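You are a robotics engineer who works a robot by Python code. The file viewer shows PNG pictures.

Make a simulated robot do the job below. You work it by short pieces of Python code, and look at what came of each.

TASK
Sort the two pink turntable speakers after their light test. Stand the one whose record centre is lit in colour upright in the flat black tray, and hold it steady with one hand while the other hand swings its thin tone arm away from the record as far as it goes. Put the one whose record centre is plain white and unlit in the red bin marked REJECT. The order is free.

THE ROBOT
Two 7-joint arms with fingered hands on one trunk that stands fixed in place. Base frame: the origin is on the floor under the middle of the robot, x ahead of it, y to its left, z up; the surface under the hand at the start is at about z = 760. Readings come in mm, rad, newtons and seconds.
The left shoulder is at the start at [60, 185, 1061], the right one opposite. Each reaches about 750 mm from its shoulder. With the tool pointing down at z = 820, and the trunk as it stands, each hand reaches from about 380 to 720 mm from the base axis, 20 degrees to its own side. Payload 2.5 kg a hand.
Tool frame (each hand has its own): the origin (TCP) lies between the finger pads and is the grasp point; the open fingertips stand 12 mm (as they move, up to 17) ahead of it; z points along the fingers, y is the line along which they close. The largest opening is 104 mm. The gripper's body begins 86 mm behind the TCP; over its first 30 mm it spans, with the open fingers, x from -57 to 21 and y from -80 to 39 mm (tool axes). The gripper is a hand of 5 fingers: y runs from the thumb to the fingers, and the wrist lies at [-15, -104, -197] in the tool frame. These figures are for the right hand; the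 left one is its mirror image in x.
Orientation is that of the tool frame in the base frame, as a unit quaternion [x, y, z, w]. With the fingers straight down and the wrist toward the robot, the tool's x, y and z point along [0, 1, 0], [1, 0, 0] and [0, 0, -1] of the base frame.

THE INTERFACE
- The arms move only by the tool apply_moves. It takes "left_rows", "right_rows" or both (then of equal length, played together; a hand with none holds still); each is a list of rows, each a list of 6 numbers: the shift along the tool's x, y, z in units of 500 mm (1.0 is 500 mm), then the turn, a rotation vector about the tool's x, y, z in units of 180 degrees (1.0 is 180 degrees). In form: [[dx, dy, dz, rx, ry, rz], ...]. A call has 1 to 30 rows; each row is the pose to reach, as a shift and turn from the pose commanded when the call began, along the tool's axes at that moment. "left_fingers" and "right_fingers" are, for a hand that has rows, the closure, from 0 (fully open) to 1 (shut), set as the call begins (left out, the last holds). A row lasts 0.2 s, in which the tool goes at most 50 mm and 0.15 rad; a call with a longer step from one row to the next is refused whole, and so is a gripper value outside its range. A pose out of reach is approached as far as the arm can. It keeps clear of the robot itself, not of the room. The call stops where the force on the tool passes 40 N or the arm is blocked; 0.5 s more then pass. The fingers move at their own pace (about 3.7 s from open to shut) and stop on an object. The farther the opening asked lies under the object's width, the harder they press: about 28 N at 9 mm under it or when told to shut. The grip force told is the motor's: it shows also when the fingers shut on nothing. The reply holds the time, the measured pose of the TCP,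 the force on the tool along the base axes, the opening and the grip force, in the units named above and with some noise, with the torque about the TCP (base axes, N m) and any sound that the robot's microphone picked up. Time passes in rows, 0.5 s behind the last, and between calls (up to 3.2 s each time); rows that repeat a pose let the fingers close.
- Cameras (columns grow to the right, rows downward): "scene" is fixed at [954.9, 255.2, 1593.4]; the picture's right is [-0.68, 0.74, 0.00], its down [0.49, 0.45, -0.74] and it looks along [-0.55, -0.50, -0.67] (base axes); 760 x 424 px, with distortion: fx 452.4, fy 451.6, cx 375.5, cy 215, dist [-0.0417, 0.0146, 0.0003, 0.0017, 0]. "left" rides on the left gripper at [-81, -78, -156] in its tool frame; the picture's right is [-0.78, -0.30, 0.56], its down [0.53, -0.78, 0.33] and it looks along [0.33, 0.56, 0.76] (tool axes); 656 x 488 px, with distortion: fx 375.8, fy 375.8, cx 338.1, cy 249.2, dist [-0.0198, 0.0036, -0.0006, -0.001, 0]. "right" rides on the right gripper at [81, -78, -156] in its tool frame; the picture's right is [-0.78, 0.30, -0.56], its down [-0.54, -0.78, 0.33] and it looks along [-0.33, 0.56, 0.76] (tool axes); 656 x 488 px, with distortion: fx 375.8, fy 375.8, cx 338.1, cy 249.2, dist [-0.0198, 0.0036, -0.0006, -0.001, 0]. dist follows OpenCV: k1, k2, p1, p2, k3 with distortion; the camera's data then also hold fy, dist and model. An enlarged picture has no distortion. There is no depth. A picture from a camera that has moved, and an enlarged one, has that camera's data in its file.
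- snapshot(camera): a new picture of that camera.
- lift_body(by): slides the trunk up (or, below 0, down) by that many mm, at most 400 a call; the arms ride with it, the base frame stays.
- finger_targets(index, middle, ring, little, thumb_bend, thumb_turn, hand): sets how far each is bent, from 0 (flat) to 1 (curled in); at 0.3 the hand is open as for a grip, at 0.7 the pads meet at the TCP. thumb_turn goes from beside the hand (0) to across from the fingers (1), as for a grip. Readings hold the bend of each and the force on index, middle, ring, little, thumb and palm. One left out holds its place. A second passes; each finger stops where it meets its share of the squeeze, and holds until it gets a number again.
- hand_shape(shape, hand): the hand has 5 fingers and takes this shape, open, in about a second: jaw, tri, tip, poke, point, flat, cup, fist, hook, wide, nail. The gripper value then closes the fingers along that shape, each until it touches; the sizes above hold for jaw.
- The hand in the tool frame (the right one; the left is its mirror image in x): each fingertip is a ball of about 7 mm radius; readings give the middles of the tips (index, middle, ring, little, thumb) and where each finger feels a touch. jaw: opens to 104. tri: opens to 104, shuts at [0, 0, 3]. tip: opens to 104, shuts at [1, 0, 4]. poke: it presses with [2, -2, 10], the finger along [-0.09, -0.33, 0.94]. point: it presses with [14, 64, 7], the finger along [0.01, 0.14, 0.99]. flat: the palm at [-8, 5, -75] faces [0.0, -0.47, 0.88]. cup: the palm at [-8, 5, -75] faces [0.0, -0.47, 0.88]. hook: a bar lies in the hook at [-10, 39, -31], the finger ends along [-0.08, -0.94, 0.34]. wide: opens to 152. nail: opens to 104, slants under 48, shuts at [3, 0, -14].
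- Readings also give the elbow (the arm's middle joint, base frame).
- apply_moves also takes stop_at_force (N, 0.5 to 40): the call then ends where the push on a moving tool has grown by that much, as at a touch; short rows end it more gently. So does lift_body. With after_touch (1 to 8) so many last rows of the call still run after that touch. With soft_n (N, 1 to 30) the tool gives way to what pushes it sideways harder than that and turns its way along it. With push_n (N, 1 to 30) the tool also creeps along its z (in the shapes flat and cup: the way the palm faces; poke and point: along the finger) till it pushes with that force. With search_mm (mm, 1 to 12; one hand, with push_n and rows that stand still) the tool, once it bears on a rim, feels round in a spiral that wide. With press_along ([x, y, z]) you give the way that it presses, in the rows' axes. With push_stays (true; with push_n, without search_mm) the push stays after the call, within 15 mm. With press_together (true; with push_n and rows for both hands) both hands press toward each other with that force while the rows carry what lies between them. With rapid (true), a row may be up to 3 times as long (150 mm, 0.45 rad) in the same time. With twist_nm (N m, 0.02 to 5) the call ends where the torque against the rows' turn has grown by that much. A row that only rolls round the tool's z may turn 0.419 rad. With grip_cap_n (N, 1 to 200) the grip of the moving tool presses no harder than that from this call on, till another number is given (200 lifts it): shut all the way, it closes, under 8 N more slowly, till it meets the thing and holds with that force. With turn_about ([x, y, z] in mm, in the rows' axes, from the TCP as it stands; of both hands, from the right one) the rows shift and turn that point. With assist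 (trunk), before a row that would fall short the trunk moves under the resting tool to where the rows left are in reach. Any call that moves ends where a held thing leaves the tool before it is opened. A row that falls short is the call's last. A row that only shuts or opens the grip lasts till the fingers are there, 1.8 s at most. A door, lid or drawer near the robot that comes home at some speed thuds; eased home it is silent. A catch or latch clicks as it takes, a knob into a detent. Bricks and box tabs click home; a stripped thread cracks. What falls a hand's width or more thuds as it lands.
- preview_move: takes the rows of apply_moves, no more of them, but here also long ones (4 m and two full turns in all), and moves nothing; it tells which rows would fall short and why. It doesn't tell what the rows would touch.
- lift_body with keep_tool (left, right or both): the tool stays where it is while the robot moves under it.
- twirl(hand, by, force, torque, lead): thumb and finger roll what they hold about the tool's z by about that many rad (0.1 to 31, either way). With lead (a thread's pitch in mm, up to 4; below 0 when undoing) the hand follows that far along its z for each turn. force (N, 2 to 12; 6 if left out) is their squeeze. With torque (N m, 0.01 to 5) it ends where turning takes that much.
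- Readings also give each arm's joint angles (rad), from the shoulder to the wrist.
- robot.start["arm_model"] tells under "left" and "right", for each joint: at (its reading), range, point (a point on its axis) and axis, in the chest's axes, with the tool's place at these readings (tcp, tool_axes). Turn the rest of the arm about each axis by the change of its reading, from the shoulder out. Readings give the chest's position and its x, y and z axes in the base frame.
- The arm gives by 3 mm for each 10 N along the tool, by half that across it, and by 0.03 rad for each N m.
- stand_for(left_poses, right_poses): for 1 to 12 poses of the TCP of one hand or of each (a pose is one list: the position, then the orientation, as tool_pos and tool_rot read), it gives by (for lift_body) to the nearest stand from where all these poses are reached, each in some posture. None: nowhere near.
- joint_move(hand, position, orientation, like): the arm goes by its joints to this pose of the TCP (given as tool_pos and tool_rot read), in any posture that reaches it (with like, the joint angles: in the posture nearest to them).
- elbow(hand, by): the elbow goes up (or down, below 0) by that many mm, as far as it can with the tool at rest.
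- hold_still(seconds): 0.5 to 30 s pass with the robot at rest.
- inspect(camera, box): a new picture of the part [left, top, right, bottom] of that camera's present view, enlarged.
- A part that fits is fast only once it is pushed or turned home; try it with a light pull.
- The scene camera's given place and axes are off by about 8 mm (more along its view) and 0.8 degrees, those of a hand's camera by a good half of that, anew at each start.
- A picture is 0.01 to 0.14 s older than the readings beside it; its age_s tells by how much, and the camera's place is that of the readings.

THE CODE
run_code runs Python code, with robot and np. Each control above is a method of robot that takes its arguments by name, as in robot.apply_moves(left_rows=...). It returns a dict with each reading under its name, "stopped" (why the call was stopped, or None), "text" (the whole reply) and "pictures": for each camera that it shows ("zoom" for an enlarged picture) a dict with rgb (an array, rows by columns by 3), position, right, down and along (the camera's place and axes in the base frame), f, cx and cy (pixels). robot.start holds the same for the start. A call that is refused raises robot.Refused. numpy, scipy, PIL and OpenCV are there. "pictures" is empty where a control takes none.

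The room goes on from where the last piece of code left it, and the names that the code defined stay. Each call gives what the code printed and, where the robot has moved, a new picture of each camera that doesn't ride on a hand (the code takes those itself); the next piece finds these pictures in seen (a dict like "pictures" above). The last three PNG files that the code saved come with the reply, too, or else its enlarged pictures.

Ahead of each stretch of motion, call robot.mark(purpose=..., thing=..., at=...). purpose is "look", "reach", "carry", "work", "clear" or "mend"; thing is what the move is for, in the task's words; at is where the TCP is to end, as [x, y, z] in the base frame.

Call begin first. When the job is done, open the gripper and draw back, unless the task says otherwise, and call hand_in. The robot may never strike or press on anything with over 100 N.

Request:
begin()

```text
The code runs in /workdir/runs/start0.
time: 0.0
left_tool_pos: [452.2, -85.4, 1052.0]
left_tool_rot: [0.707, 0.707, -0.001, -0.001]
left_ft_force: [-0.2, 0.3, 0.7]
left_ft_torque: [0.03, 0.0, 0.02]
left_finger_gap: 103.4
left_finger_force: 0.0
left_shape: jaw
left_bend: [0.3, 0.3, 0.3, 0.3, 0.3, 0.97]
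left_finger forces: [0.1, 0.1, 0.1, 0.0, 0.0, 0.0]
left_fingertips: [[-6.4, 57.1, 2.7], [11.0, 59.1, 3.8], [28.4, 60.6, -0.2], [43.3, 57.3, -19.1], [0.2, -59.2, 1.7]]
left_joint angles: [2.042, 0.044, -1.428, 1.419, 1.375, -1.676, 1.356]
left_elbow: [299.7, 177.2, 1187.5]
right_tool_pos: [258.9, -358.0, 1057.2]
right_tool_rot: [0.707, 0.707, 0.0, -0.001]
right_ft_force: [0.2, 0.2, -0.3]
right_ft_torque: [-0.02, 0.01, 0.0]
right_finger_gap: 103.6
right_finger_force: 0.0
right_shape: jaw
right_bend: [0.3, 0.3, 0.3, 0.3, 0.3, 0.97]
right_finger forces: [0.0, 0.1, 0.1, 0.1, 0.1, 0.0]
right_fingertips: [[6.1, 58.1, 3.0], [-10.8, 58.9, 4.1], [-28.1, 59.1, 0.1], [-42.7, 57.0, -18.7], [-0.1, -59.0, 2.3]]
right_joint angles: [1.34, 2.033, -0.529, 2.159, 1.979, -1.552, 0.312]
right_elbow: [-45.2, -431.3, 1103.8]
trunk travel left (down, up): [-616.0, 234.0]
chest position: [1.9, -2.1, 1061.2]
chest axes: [[1.0, 0.0002, -0.0024], [-0.0002, 1.0, 0.0022], [0.0024, -0.0022, 1.0]]
at 0 s; pictures: scene
```

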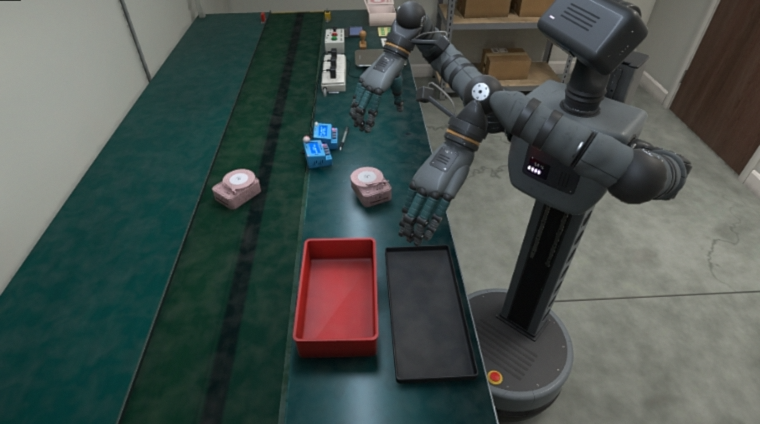

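```python
from PIL import Image
import json
def save(p,name):
    Image.fromarray(np.asarray(p['rgb']).astype(np.uint8)).save(name)
print(robot.start.keys())
s=robot.start['pictures']['scene']
print({k:v for k,v in s.items() if k!='rgb'})
r=robot.inspect(camera='scene',box=[200,155,280,220]); zA=r['pictures']['zoom']; save(zA,'a.png'); print({k:v for k,v in zA.items() if k!='rgb'}, zA['rgb'].shape)
r=robot.inspect(camera='scene',box=[332,155,412,220]); zB=r['pictures']['zoom']; save(zB,'b.png'); print({k:v for k,v in zB.items() if k!='rgb'})
r=robot.inspect(camera='scene',box=[180,100,520,400]); zC=r['pictures']['zoom']; save(zC,'c.png')
print(robot.start['arm_model'])
```

```text
dict_keys(['stopped', 'text', 'time', 'left_tool_pos', 'left_tool_rot', 'left_ft_force', 'left_ft_torque', 'left_finger_gap', 'left_finger_force', 'left_shape', 'left_bend', 'left_finger forces', 'left_fingertips', 'left_joint angles', 'left_elbow', 'right_tool_pos', 'right_tool_rot', 'right_ft_force', 'right_ft_torque', 'right_finger_gap', 'right_finger_force', 'right_shape', 'right_bend', 'right_finger forces', 'right_fingertips', 'right_joint angles', 'right_elbow', 'trunk travel left (down, up)', 'chest position', 'chest axes', 'pictures', 'arm_model'])
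{'position': array([ 954.9,  255.2, 1593.4]), 'right': array([-0.6764,  0.7366,  0.    ]), 'down': array([ 0.495 ,  0.4545, -0.7405]), 'along': array([-0.5454, -0.5008, -0.672 ]), 'f': 452.4, 'cx': 375.5, 'cy': 215.0, 'fy': 451.6, 'dist': array([-0.0417,  0.0146,  0.0003,  0.0017,  0.    ]), 'model': 'radial', 'age_s': 0.031}
{'position': array([ 954.9,  255.2, 1593.4]), 'right': array([-0.6764,  0.7366,  0.    ]), 'down': array([ 0.495 ,  0.4545, -0.7405]), 'along': array([-0.5454, -0.5008, -0.672 ]), 'f': 2905.2, 'cx': 1256.1, 'cy': 389.0, 'age_s': 0.031} (422, 760, 3)
{'position': array([ 954.9,  255.2, 1593.4]), 'right': array([-0.6764,  0.7366,  0.    ]), 'down': array([ 0.495 ,  0.4545, -0.7405]), 'along': array([-0.5454, -0.5008, -0.672 ]), 'f': 2924.0, 'cx': 403.0, 'cy': 388.8, 'age_s': 0.031}
{'left': {'at': [2.04221, 0.04433, -1.42716, 1.41965, 1.37602, -1.67604, 1.35525], 'range': [[-1.15192, 2.96706], [-0.40143, 2.56563], [-2.56563, 2.56563], [0.03491, 2.51327], [-2.86234, 2.86234], [-2.00713, 2.00713], [-3.00197, 3.00197]], 'point': [[57.5, 127.2, -0.2], [57.5, 187.4, -0.3], [129.5, 191.0, 36.6], [297.0, 179.8, 125.7], [323.4, 104.5, 152.0], [342.1, -63.7, 189.5], [375.4, -63.9, 145.7]], 'axis': [[0.0, -1.0, 0.0022], [-0.4563, 0.002, 0.8898], [-0.889, -0.0453, -0.4557], [0.4572, -0.145, -0.8774], [-0.1078, 0.9703, -0.2165], [-0.7776, -0.218, -0.5898], [-0.6047, 0.0023, 0.7964]], 'slides': [False, False, False, False, False, False, False], 'tcp': [447.3, -79.4, -7.3], 'tool_axes': [[-0.0021, 1.0, -0.0045], [1.0, 0.0021, 0.0036], [0.0037, -0.0044, -1.0]]}, 'right': {'at': [1.34129, 2.03296, -0.52971, 2.15915, 1.97955, -1.55125, 0.31294], 'range': [[-1.15192, 2.96706], [-0.40143, 2.56563], [-2.56563, 2.56563], [0.03491, 2.51327], [-2.86234, 2.86234], [-2.00713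, 2.00713], [-3.00197, 3.00197]], 'point': [[57.5, -122.4, 0.4], [57.5, -182.6, 0.5], [22.3, -255.1, 8.8], [-47.1, -428.7, 42.9], [15.5, -420.7, 98.4], [148.9, -366.9, 195.2], [182.1, -367.1, 151.4]], 'axis': [[0.0, -1.0, 0.0022], [-0.2252, -0.0022, -0.9743], [-0.4345, -0.8949, 0.1024], [-0.6388, 0.3863, 0.6654], [0.7693, 0.3106, 0.5582], [0.2457, -0.9505, 0.1903], [0.6047, -0.0031, -0.7965]], 'slides': [False, False, False, False, False, False, False], 'tcp': [254.0, -352.7, -1.7], 'tool_axes': [[-0.0006, 1.0, -0.0044], [1.0, 0.0006, 0.0036], [0.0036, -0.0044, -1.0]]}}
at 0 s; pictures: a.png, b.png, c.png
```

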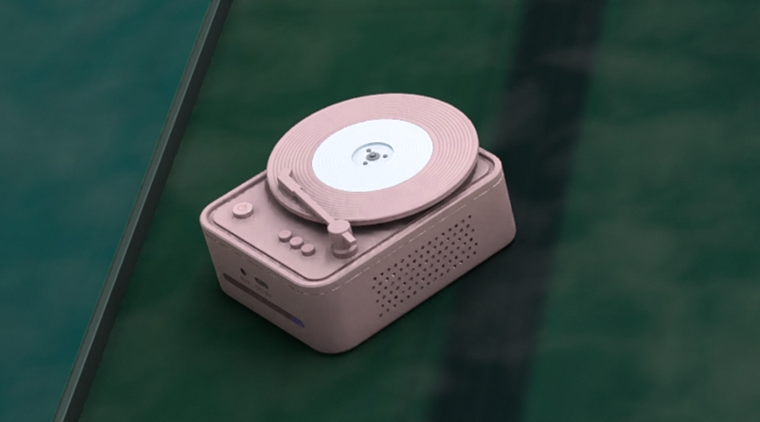

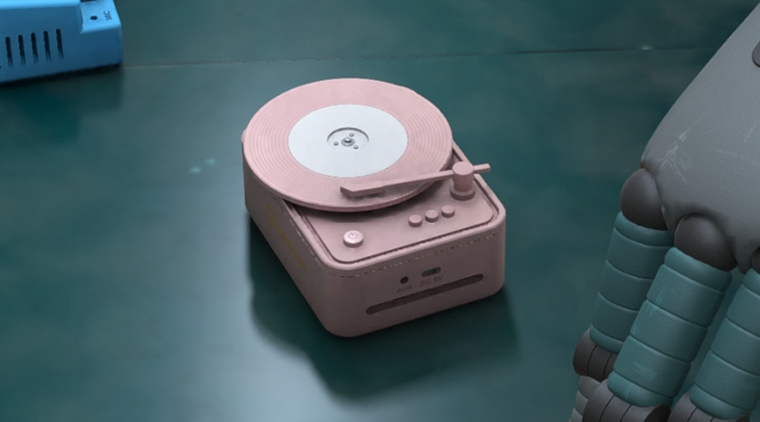

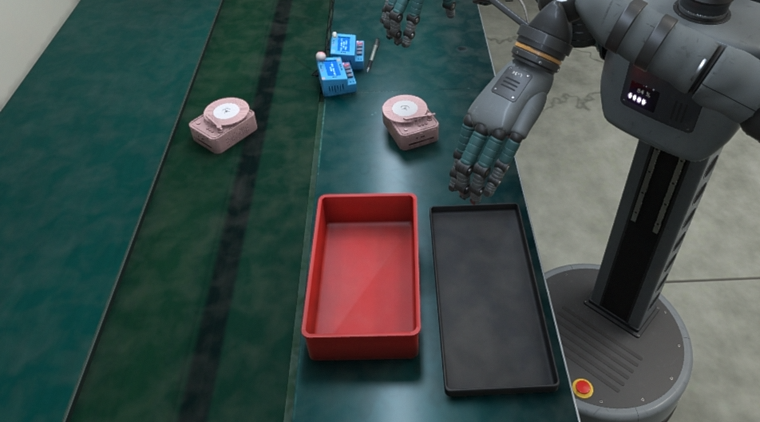

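```python
for nm,z,pts in (('A',zA,[(330,160),(400,140),(380,180),(420,150)]),('B',zB,[(305,140),(390,140),(350,165),(350,115)])):
    print(nm,[z['rgb'][y-3:y+3,x-3:x+3].reshape(-1,3).mean(0).round() for x,y in pts])
pl=robot.snapshot(camera='left')['pictures']['left']; save(pl,'a.png')
pr=robot.snapshot(camera='right')['pictures']['right']; save(pr,'b.png')
print({k:v for k,v in pl.items() if k!='rgb'})
print({k:v for k,v in pr.items() if k!='rgb'})
r=robot.inspect(camera='scene',box=[200,155,280,220]); z=r['pictures']['zoom']; save(z,'c.png'); print(r['text'])
```

```text
A [array([241., 246., 255.]), array([244., 249., 255.]), array([241., 247., 255.]), array([245., 250., 254.])]
B [array([227., 234., 242.]), array([219., 224., 233.]), array([217., 223., 231.]), array([225., 231., 239.])]
{'position': array([ 374.9, -164.4, 1208.5]), 'right': array([-0.2937, -0.7768, -0.5571]), 'down': array([-0.7784,  0.5326, -0.3323]), 'along': array([ 0.5548,  0.3361, -0.761 ]), 'f': 375.8, 'cx': 338.1, 'cy': 249.2, 'fy': 375.8, 'dist': array([-0.0198,  0.0036, -0.0006, -0.001 ,  0.    ]), 'model': 'radial', 'age_s': 0.031}
{'position': array([ 181.2, -274.8, 1213.9]), 'right': array([ 0.2961, -0.7769,  0.5556]), 'down': array([-0.777 , -0.5342, -0.333 ]), 'along': array([ 0.5556, -0.3331, -0.7618]), 'f': 375.8, 'cx': 338.1, 'cy': 249.2, 'fy': 375.8, 'dist': array([-0.0198,  0.0036, -0.0006, -0.001 ,  0.    ]), 'model': 'radial', 'age_s': 0.041}
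6.42 times; it has an f, cx and cy of its own
at 0 s; pictures: a.png, b.png, c.png
```

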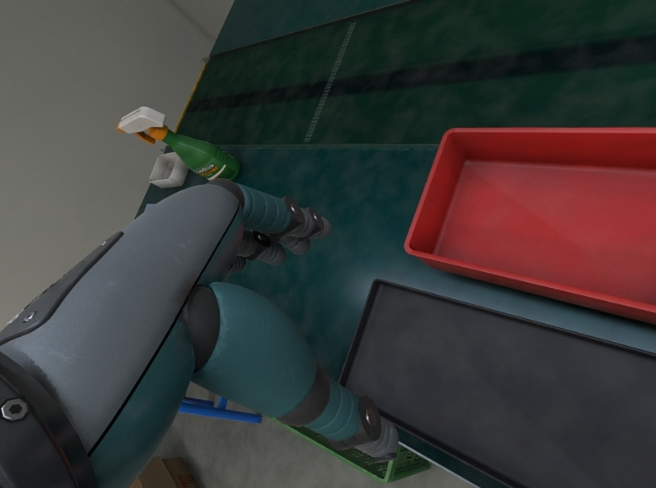

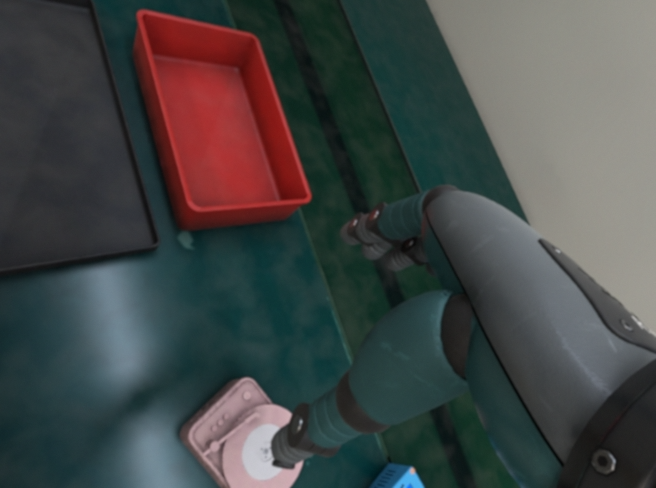

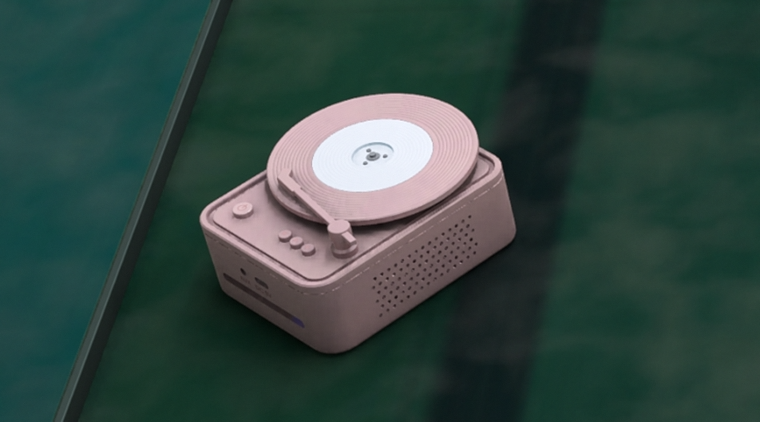

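```python
ims=[]
for i in range(2):
    r=robot.hold_still(seconds=0.7)
    a=robot.inspect(camera='scene',box=[200,155,280,220])['pictures']['zoom']
    b=robot.inspect(camera='scene',box=[332,155,412,220])['pictures']['zoom']
    ims.append(np.hstack([a['rgb'][60:380,170:550],b['rgb'][60:380,180:560]]))
    print(r['time'],a['rgb'][157:163,327:333].reshape(-1,3).mean(0),b['rgb'][137:143,302:308].reshape(-1,3).mean(0))
Image.fromarray(np.vstack(ims)).save('a.png')
```

```text
0.7 [233.75       239.13888889 249.41666667] [223.41666667 229.88888889 238.02777778]
1.4 [234.         239.11111111 249.5       ] [222.63888889 229.36111111 237.97222222]
at 1 s; pictures: scene, a.png
```

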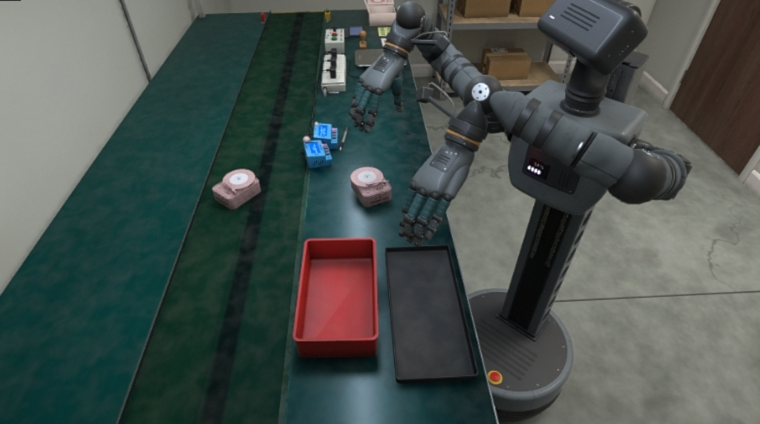

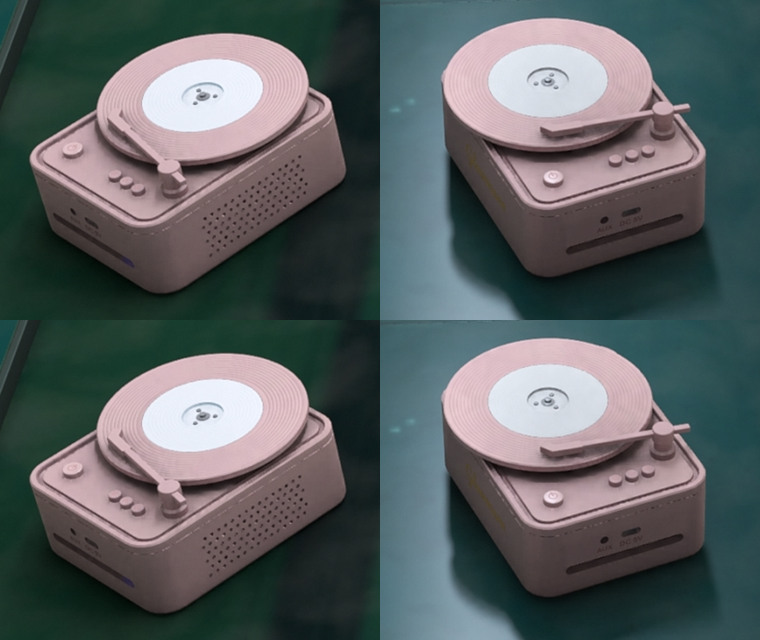

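```python
import cv2
def boost(im,k=4):
    f=im.astype(float); m=f.mean(2,keepdims=True)
    return np.clip(m*0.8+(f-m)*k,0,255).astype(np.uint8)
A=a['rgb'][80:360,190:530];B=b['rgb'][60:340,210:550]
im=np.hstack([A,B]); im=cv2.resize(im,None,fx=2,fy=2,interpolation=cv2.INTER_CUBIC)
Image.fromarray(np.vstack([im,boost(im)])).save('a.png')
def m(z,x,y): return z['rgb'][y-2:y+3,x-2:x+3].reshape(-1,3).mean(0).round()
print('A pink',m(a,450,140),m(a,400,105),m(a,290,160),'label',m(a,330,160),m(a,410,150),'hub',m(a,358,158),m(a,380,148))
print('B pink',m(b,430,140),m(b,350,92),m(b,268,140),'label',m(b,305,140),m(b,390,140),'hub',m(b,332,140),m(b,362,136))
```

```text
A pink [222. 189. 196.] [215. 185. 190.] [210. 181. 186.] label [234. 239. 249.] [237. 242. 252.] hub [230. 236. 247.] [227. 234. 245.]
B pink [208. 177. 182.] [221. 193. 199.] [227. 197. 203.] label [223. 229. 238.] [215. 221. 229.] hub [212. 219. 227.] [204. 210. 219.]
at 1 s; pictures: a.png
```

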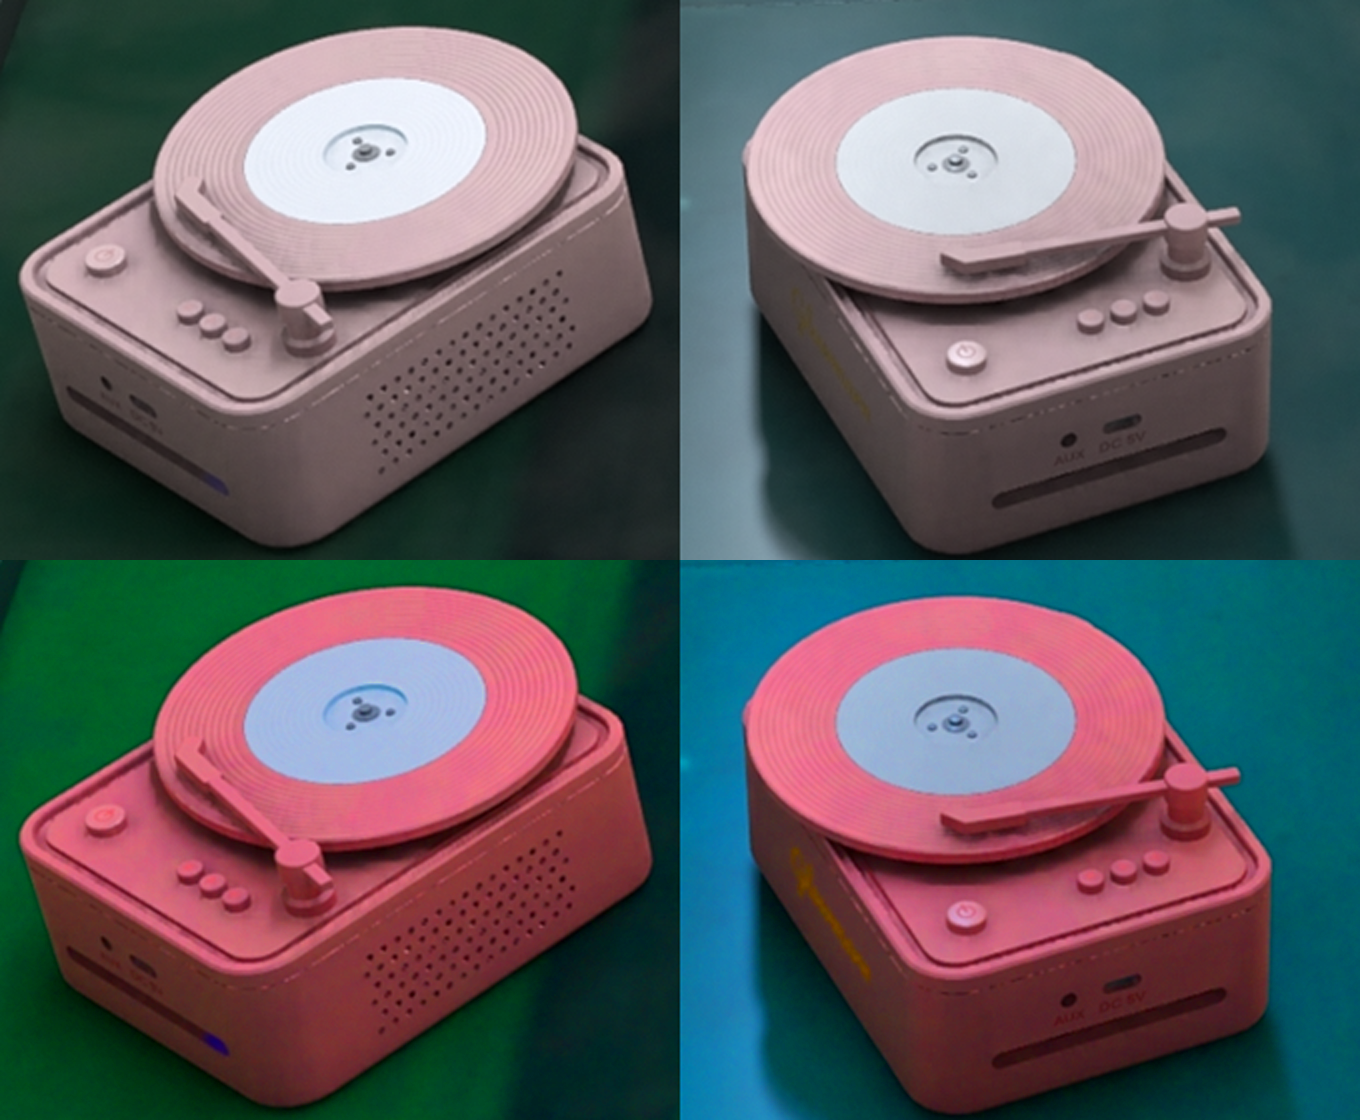

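```python
from scipy.spatial.transform import Rotation as Rot, Slerp
np.set_printoptions(precision=3,suppress=True,linewidth=160)
def Kd(p):
    K=np.array([[p['f'],0,p['cx']],[0,p.get('fy',p['f']),p['cy']],[0,0,1.]]); d=np.array(p.get('dist',np.zeros(5)),float); return K,d
def Rc(p): return np.array([p['right'],p['down'],p['along']],float).T
def ray(p,u,v):
    K,d=Kd(p); n=cv2.undistortPoints(np.array([[[u,v]]],float),K,d)[0,0]
    r=Rc(p)@np.array([n[0],n[1],1]); return np.array(p['position'],float),r/np.linalg.norm(r)
def onz(p,u,v,z):
    o,r=ray(p,u,v); return o+r*(z-o[2])/r[2]
def proj(p,P):
    P=np.atleast_2d(np.array(P,float)); K,d=Kd(p); c=(P-np.array(p['position']))@Rc(p)
    return cv2.projectPoints(c,np.zeros(3),np.zeros(3),K,d)[0][:,0]
def tri(obs):
    A=np.zeros((3,3));b=np.zeros(3);rs=[ray(*o) for o in obs]
    for o,r in rs:
        M=np.eye(3)-np.outer(r,r);A+=M;b+=M@o
    x=np.linalg.solve(A,b); return x,[float(np.linalg.norm(np.cross(x-o,r))) for o,r in rs]
def ortho(p,x0,x1,y0,y1,z,sc):
    # image: up = +x, left = +y
    xs=np.arange(x1,x0,-1/sc); ys=np.arange(y1,y0,-1/sc)
    X,Y=np.meshgrid(xs,ys,indexing='ij'); P=np.stack([X.ravel(),Y.ravel(),np.full(X.size,z)],1)
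    c=(P-np.array(p['position']))@Rc(p); K,d=Kd(p)
    x=c[:,0]/c[:,2];y=c[:,1]/c[:,2];r2=x*x+y*y;k=1+d[0]*r2+d[1]*r2*r2
    xd=x*k+2*d[2]*x*y+d[3]*(r2+2*x*x);yd=y*k+d[2]*(r2+2*y*y)+2*d[3]*x*y
    u=(K[0,0]*xd+K[0,2]).reshape(X.shape);v=(K[1,1]*yd+K[1,2]).reshape(X.shape)
    return cv2.remap(np.asarray(p['rgb']),u.astype(np.float32),v.astype(np.float32),cv2.INTER_CUBIC)
def grid(im,x0,x1,y0,y1,sc,st):
    im=im.copy(); ov=im.copy()
    for x in range(int(np.ceil(x0/st)*st),int(x1)+1,st):
        r=int((x1-x)*sc); cv2.line(ov,(0,r),(im.shape[1],r),(255,255,0),1); cv2.putText(im,str(x),(2,r-2),0,0.4,(255,255,0),1);cv2.putText(ov,str(x),(2,r-2),0,0.4,(255,255,0),1)
    for y in range(int(np.ceil(y0/st)*st),int(y1)+1,st):
        c=int((y1-y)*sc); cv2.line(ov,(c,0),(c,im.shape[0]),(255,255,0),1); cv2.putText(im,str(y),(c+2,12),0,0.4,(255,255,0),1);cv2.putText(ov,str(y),(c+2,12),0,0.4,(255,255,0),1)
    return cv2.addWeighted(im,0.7,ov,0.3,0)
def og(p,x0,x1,y0,y1,z,sc,st): return grid(ortho(p,x0,x1,y0,y1,z,sc),x0,x1,y0,y1,sc,st)
Image.fromarray(og(s,-200,1100,-1000,500,760,0.7,100)).save('a.png')
print('B hub',tri([(zB,348,140),(pr,273,450)]))
print('bin corner', tri([(zC,417,195),(pr,183,211)]),tri([(zC,319,196),(pr,309,201)]))
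print('tray corner', tri([(zC,431,208),(pr,157,246)]))
print('bin far', tri([(zC,421,335),(pr,139,11),(pl,405,250)]),tri([(zC,303,334),(pr,256,35),(pl,444,128)]))
print('tray far', tri([(zC,445,392),(pl,375,280)]))
```

```text
B hub (array([ 213.765, -461.585,  808.287]), [2.825163853231903, 2.825163853232118])
bin corner (array([ 391.855, -258.745,  821.885]), [1.6422534394732862, 1.642253439473323]) (array([ 508.274, -381.808,  821.269]), [1.7892034008653936, 1.7892034008654596])
tray corner (array([ 361.979, -254.291,  770.151]), [0.30479307051841986, 0.304793070518359])
bin far (array([595.728, -74.36 , 822.424]), [6.03613190477009, 3.8257127259555057, 3.45208096115014]) (array([ 707.211, -191.41 ,  828.486]), [3.009966910114966, 4.3978354070691505, 5.069160915131501])
tray far (array([613.45 ,  -6.365, 772.077]), [1.1576647866466399, 1.1576647866467258])
at 1 s; pictures: a.png
```

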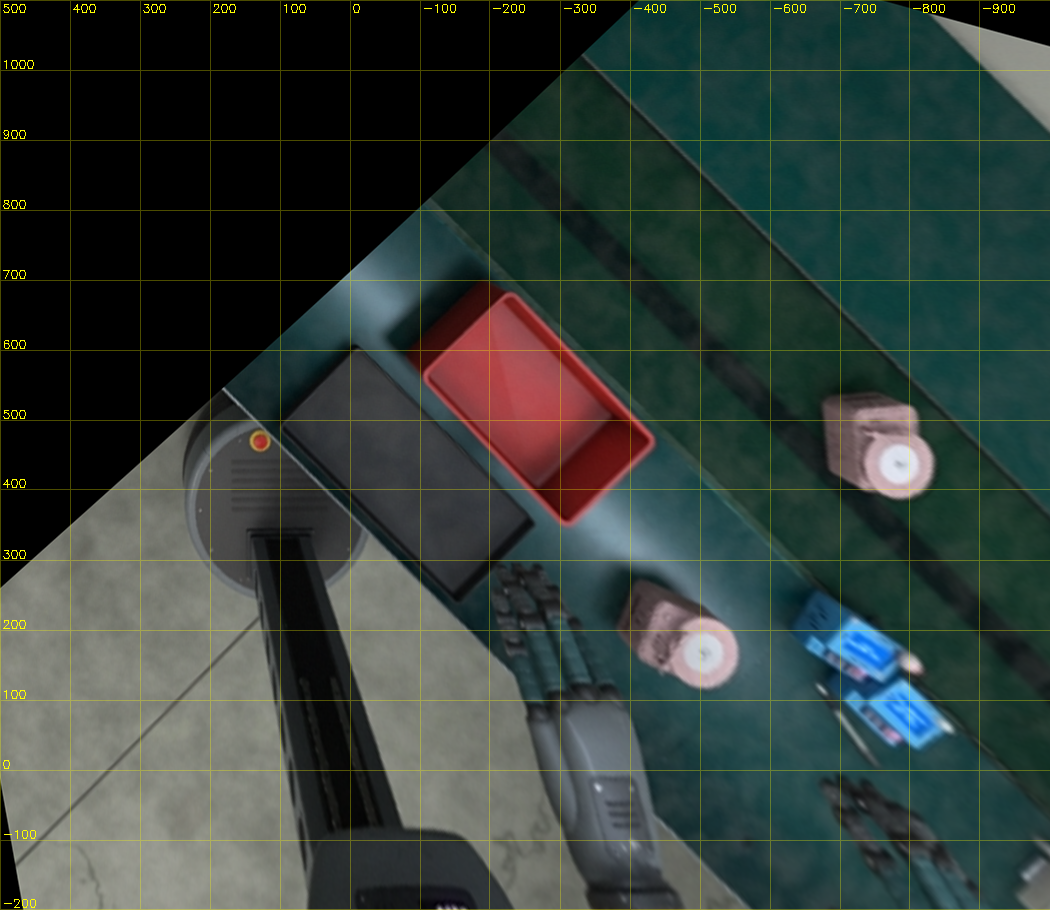

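```python
from scipy.optimize import least_squares
cA=lambda u,v:((u+.5)/2-.5+190,(v+.5)/2-.5+80); cB=lambda u,v:((u-680+.5)/2-.5+210,(v+.5)/2-.5+60)
kp={'hub':((366,151),(956,160)),'pow':((104,257),(966,351)),'b1':((190,309),(1091,318)),'b2':((212,323),(1124,308)),'b3':((236,337),(1157,299)),
'piv':((297,294),(1186,215)),'tail':((326,317),(1239,211)),'aux':((106,383),(1068,440)),'usb':((143,404),(1122,423)),'s1':((68,390),(993,502)),'s2':((228,490),(1226,434)),'tip':((203,180),(942,255))}
names=list(kp)
def Rz(t): return Rot.from_euler('z',t).as_matrix()
def res(x):
    P=x[3:].reshape(-1,3); out=[]
    PA=(P-P[0])@Rz(x[2]).T+[x[0],x[1],P[0,2]]
    out+=list((proj(b,P)-[cB(*kp[n][1]) for n in names]).ravel())
    out+=list((proj(a,PA)-[cA(*kp[n][0]) for n in names]).ravel())
    out.append((P[0,2]-808)*5)
    return out
P0=np.array([onz(b,*cB(*kp[n][1]),800) for n in names]); hA=onz(a,*cA(*kp['hub'][0]),808)
f=least_squares(res,np.r_[hA[:2],-1.0,P0.ravel()]); print(f.cost,f.x[:3],np.degrees(f.x[2]))
P=f.x[3:].reshape(-1,3); d=P[names.index('s2')]-P[names.index('s1')]; yaw=np.arctan2(d[1],d[0])-np.pi/2; print('yawB',np.degrees(yaw),'yawA',np.degrees(yaw+f.x[2]),P[0])
for n,p in zip(names,P): print(n,(p-[P[0,0],P[0,1],760])@Rz(yaw))
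Image.fromarray(np.hstack([og(a,410,570,-800,-640,800,4,20),og(b,150,310,-530,-370,800,4,20)])).save('a.png')
Image.fromarray(np.hstack([og(a,410,570,-800,-640,760,4,20),og(b,150,310,-530,-370,760,4,20)])).save('b.png')
Image.fromarray(np.hstack([og(a,410,570,-800,-640,808,4,20),og(b,150,310,-530,-370,808,4,20)])).save('c.png')
```

```text
5.08487768125476 [ 467.617 -721.621   -1.086] -62.23662594414968
yawB 66.62319874875534 yawA 4.386572804605669 [ 213.815 -458.152  808.   ]
hub [ 0.  0. 48.]
pow [ 55.543 -21.63   42.328]
b1 [55.44   7.548 42.014]
b2 [55.592 15.317 42.247]
b3 [55.454 23.165 42.156]
piv [45.292 34.799 53.763]
tail [47.113 46.211 53.426]
aux [72.316 -5.501 25.386]
usb [72.206  7.206 25.845]
s1 [ 72.245 -23.158  14.097]
s2 [72.245 32.043 14.464]
tip [ 30.878 -16.877  49.84 ]
at 1 s; pictures: a.png, b.png, c.png
```

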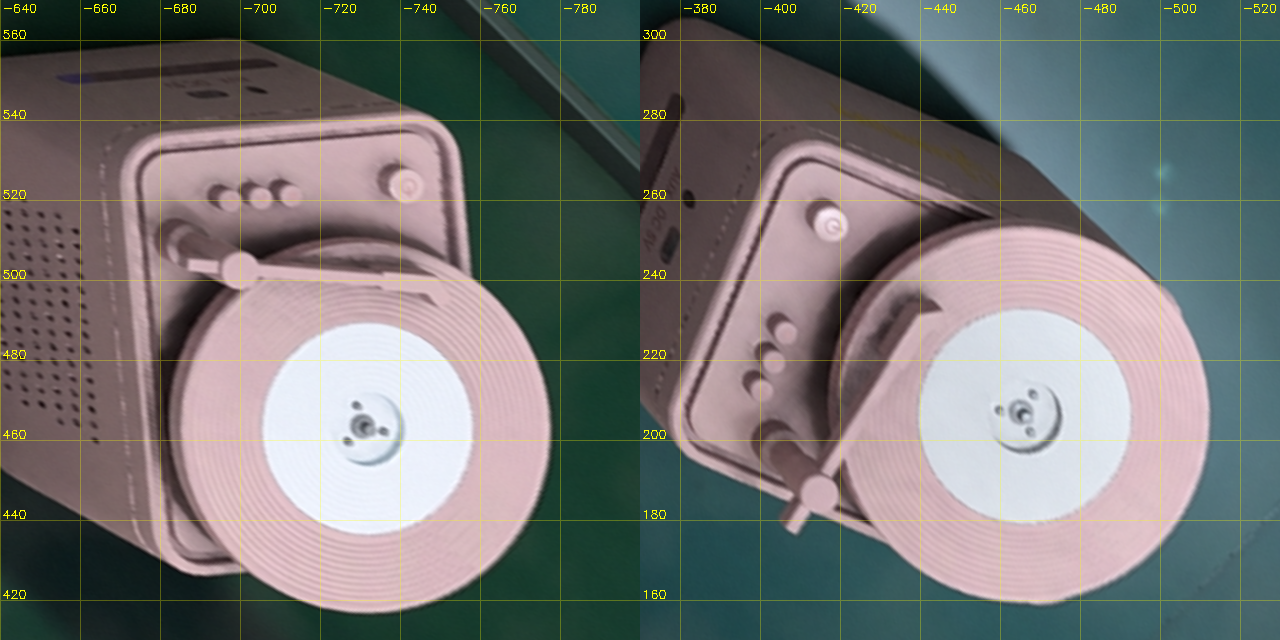

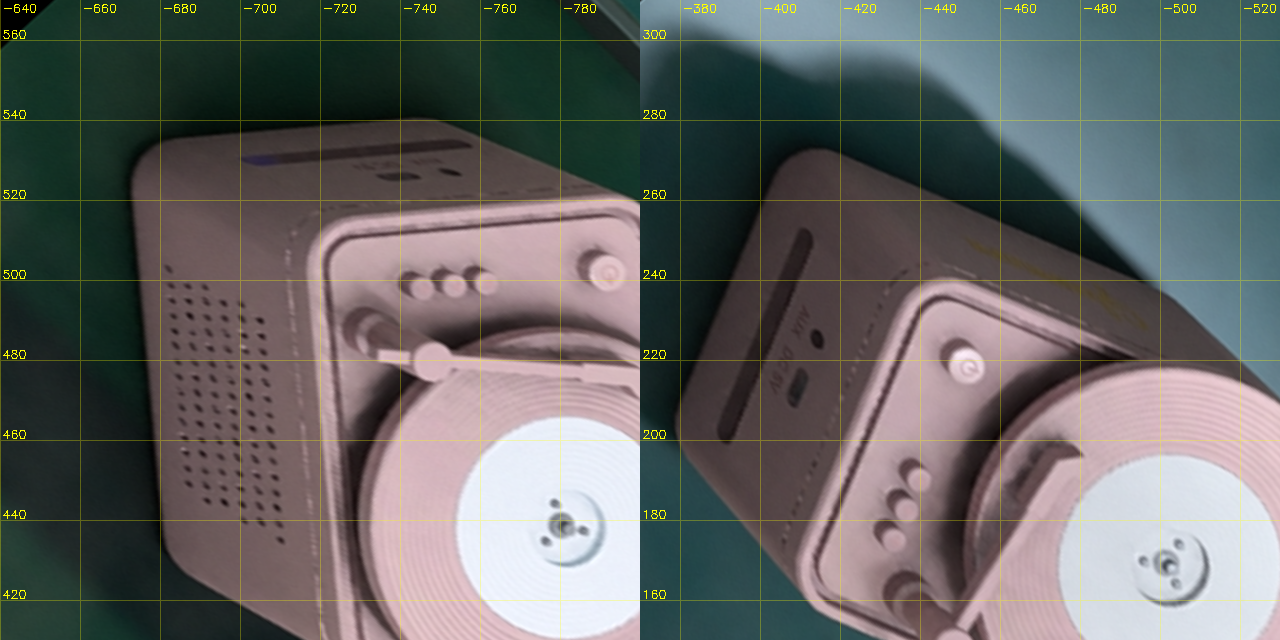

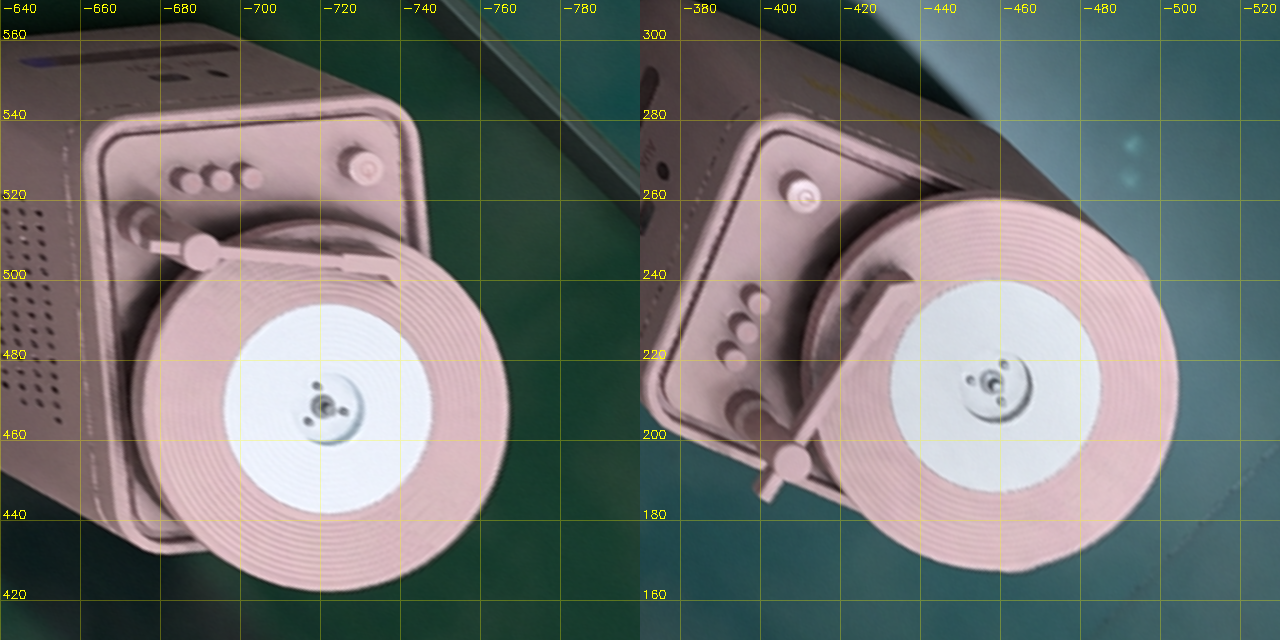

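```python
hL=robot.inspect(camera='scene',box=[350,70,530,250])['pictures']['zoom']; 
hR=robot.inspect(camera='scene',box=[330,0,470,140])['pictures']['zoom']; 
def up(im,k=2): return cv2.resize(np.asarray(im),None,fx=k,fy=k,interpolation=cv2.INTER_CUBIC)
st=r
def T(r,h): return np.array(r[h+'_tool_pos'],float),Rot.from_quat(r[h+'_tool_rot']).as_matrix()
def drawpts(p,P,k=2,im=None,col=(255,0,0),rad=3):
    im=up(p['rgb'],k) if im is None else im
    for u,v in proj(p,P):
        if abs(u)<5000 and abs(v)<5000: cv2.circle(im,(int(round((u+.5)*k-.5)),int(round((v+.5)*k-.5))),rad,col,-1)
    return im
for h,p,n in (('left',hL,'a.png'),('right',hR,'b.png')):
    t,R=T(st,h); sx=1 if h=='right' else -1
    pts=np.array(list(st[h+'_fingertips'])+[[0,0,0],[-15*sx,-104,-197],[81*sx,-78,-156],[-8*sx,5,-75]])@R.T+t
    Image.fromarray(drawpts(p,pts)).save(n)
c=robot.inspect(camera='scene',box=[280,225,490,390])['pictures']['zoom']; save(c,'c.png')
```

```text
at 1 s; pictures: a.png, b.png, c.png
```

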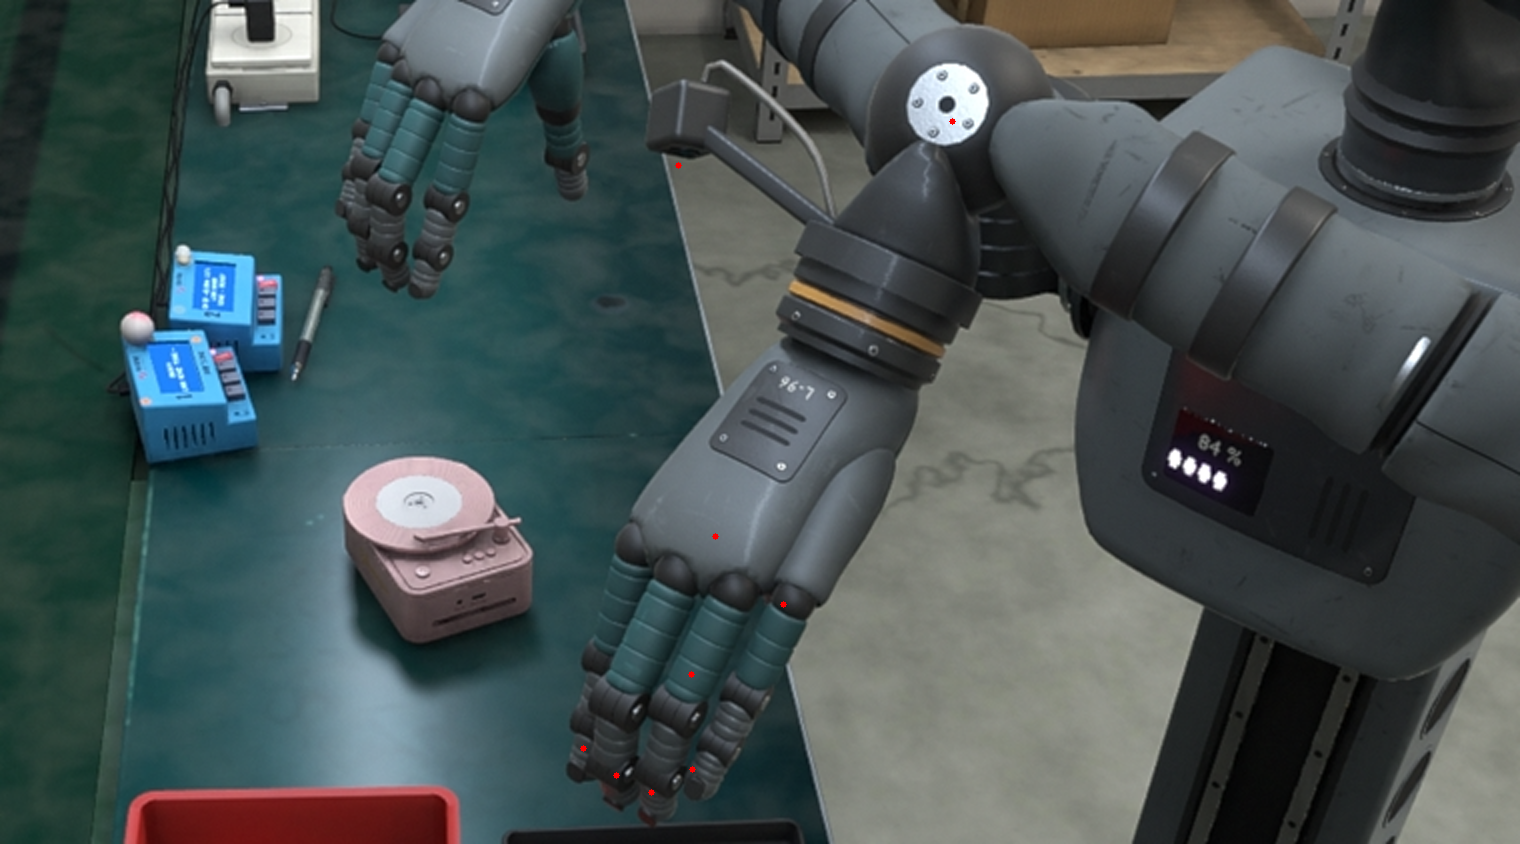

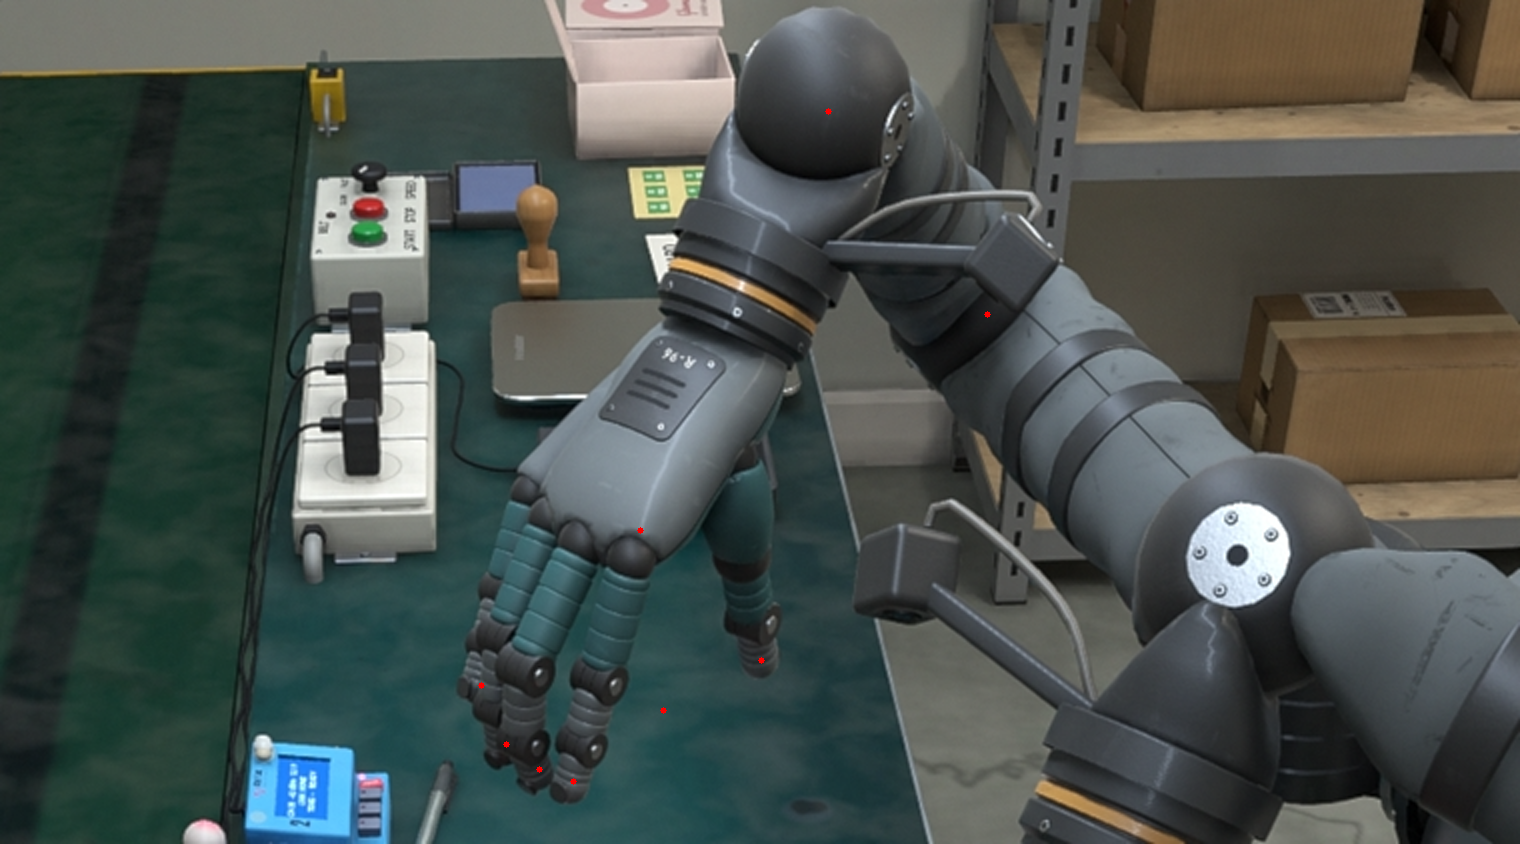

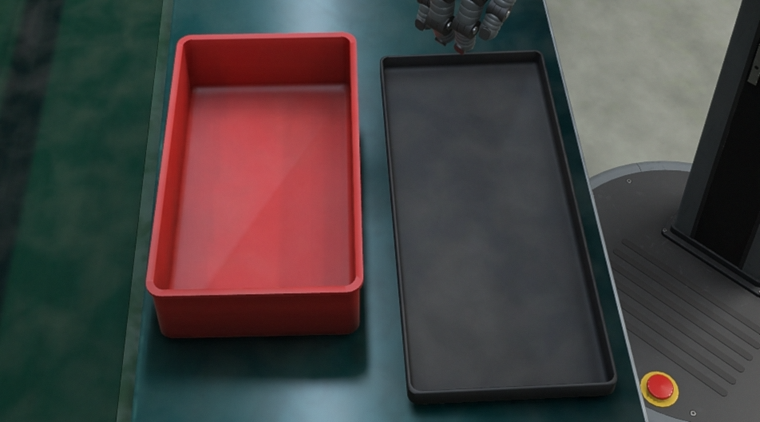

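```python
t,R=T(st,'right')
def ontool(p,u,v,t,R,x):
    o,r=ray(p,u,v); o=R.T@(o-t); r=R.T@r; return o+r*(x-o[0])/r[0]
for n,(u,v),(u2,v2) in [('PIP cap',(616,684),(378,214)),('DIP cap',(597,748),(356,225)),('tip',(570,785),(349,233)),('MCP',(630,555),(442,207)),('thumb IP cap',(771,624),(299,424)),('thumb tip',(758,660),(284,450)),('thumb MCP',(740,565),(358,403))]:
    x,e=tri([(hR,u/2,v/2),(pr,u2,v2)]); print(n,R.T@(x-t),e)
zr=robot.inspect(camera='right',box=[240,160,560,488])['pictures']['zoom']
Image.fromarray(drawpts(zr,np.array(st['right_fingertips'])@R.T+t)).save('a.png')
tl,Rl=T(st,'left')
zl=robot.inspect(camera='left',box=[130,160,450,488])['pictures']['zoom']
Image.fromarray(drawpts(zl,np.array(st['left_fingertips'])@Rl.T+tl)).save('b.png')
print(st['text'])
print([m for m in dir(robot) if not m.startswith('_')])
```

```text
PIP cap [ 15.779  43.156 -34.62 ] [0.9908173804059949, 0.990817380405884]
DIP cap [13.105 50.728 -9.806] [1.0602968662484502, 1.060296866248459]
tip [ 6.608 57.613  6.705] [2.2544532991053305, 2.254453299105183]
MCP [ 10.338  27.8   -76.469] [3.296311649068689, 3.2963116490685596]
thumb IP cap [ 10.427 -54.225 -18.204] [1.599085557309512, 1.5990855573093732]
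thumb tip [ -0.178 -61.624   5.305] [2.7837334119411605, 2.783733411941221]
thumb MCP [  2.971 -43.938 -43.754] [2.7169892390313466, 2.7169892390314665]
time: 1.4
left_tool_pos: [452.1, -85.0, 1051.5]
left_tool_rot: [0.707, 0.707, 0.0, -0.002]
left_ft_force: [-0.8, -0.4, 0.2]
left_mean force: [0.24, -0.35, -0.04]
left_ft_torque: [0.0, 0.02, 0.0]
left_finger_gap: 103.4
left_finger_force: 0.0
left_shape: jaw
left_bend: [0.3, 0.3, 0.3, 0.3, 0.3, 0.97]
left_finger forces: [0.0, 0.0, 0.0, 0.0, 0.0, 0.0]
left_fingertips: [[-6.4, 57.1, 2.7], [11.0, 59.1, 3.8], [28.4, 60.6, -0.2], [43.3, 57.3, -19.1], [0.2, -59.2, 1.7]]
left_joint angles: [2.042, 0.045, -1.428, 1.421, 1.377, -1.677, 1.356]
left_elbow: [299.7, 177.2, 1187.5]
right_tool_pos: [259.0, -358.2, 1057.0]
right_tool_rot: [0.707, 0.707, 0.0, -0.001]
right_ft_force: [-0.6, 0.0, -0.6]
right_mean force: [-0.04, 0.01, 0.21]
right_ft_torque: [-0.02, 0.02, 0.01]
right_finger_gap: 103.6
right_finger_force: 0.0
right_shape: jaw
right_bend: [0.3, 0.3, 0.3, 0.3, 0.3, 0.97]
right_finger forces: [0.1, 0.0, 0.1, 0.0, 0.1, 0.0]
right_fingertips: [[6.1, 58.1, 3.0], [-10.8, 58.9, 4.1], [-28.1, 59.1, 0.1], [-42.7, 57.0, -18.7], [-0.1, -59.0, 2.3]]
right_joint angles: [1.34, 2.033, -0.531, 2.159, 1.979, -1.552, 0.312]
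right_elbow: [-45.2, -431.3, 1103.8]
trunk travel left (down, up): [-616.0, 234.0]
chest position: [1.9, -2.1, 1061.2]
chest axes: [[1.0, 0.0, -0.0024], [0.0, 1.0, 0.0022], [0.0024, -0.0022, 1.0]]
['Refused', 'start']
at 1 s; pictures: a.png, b.png
```

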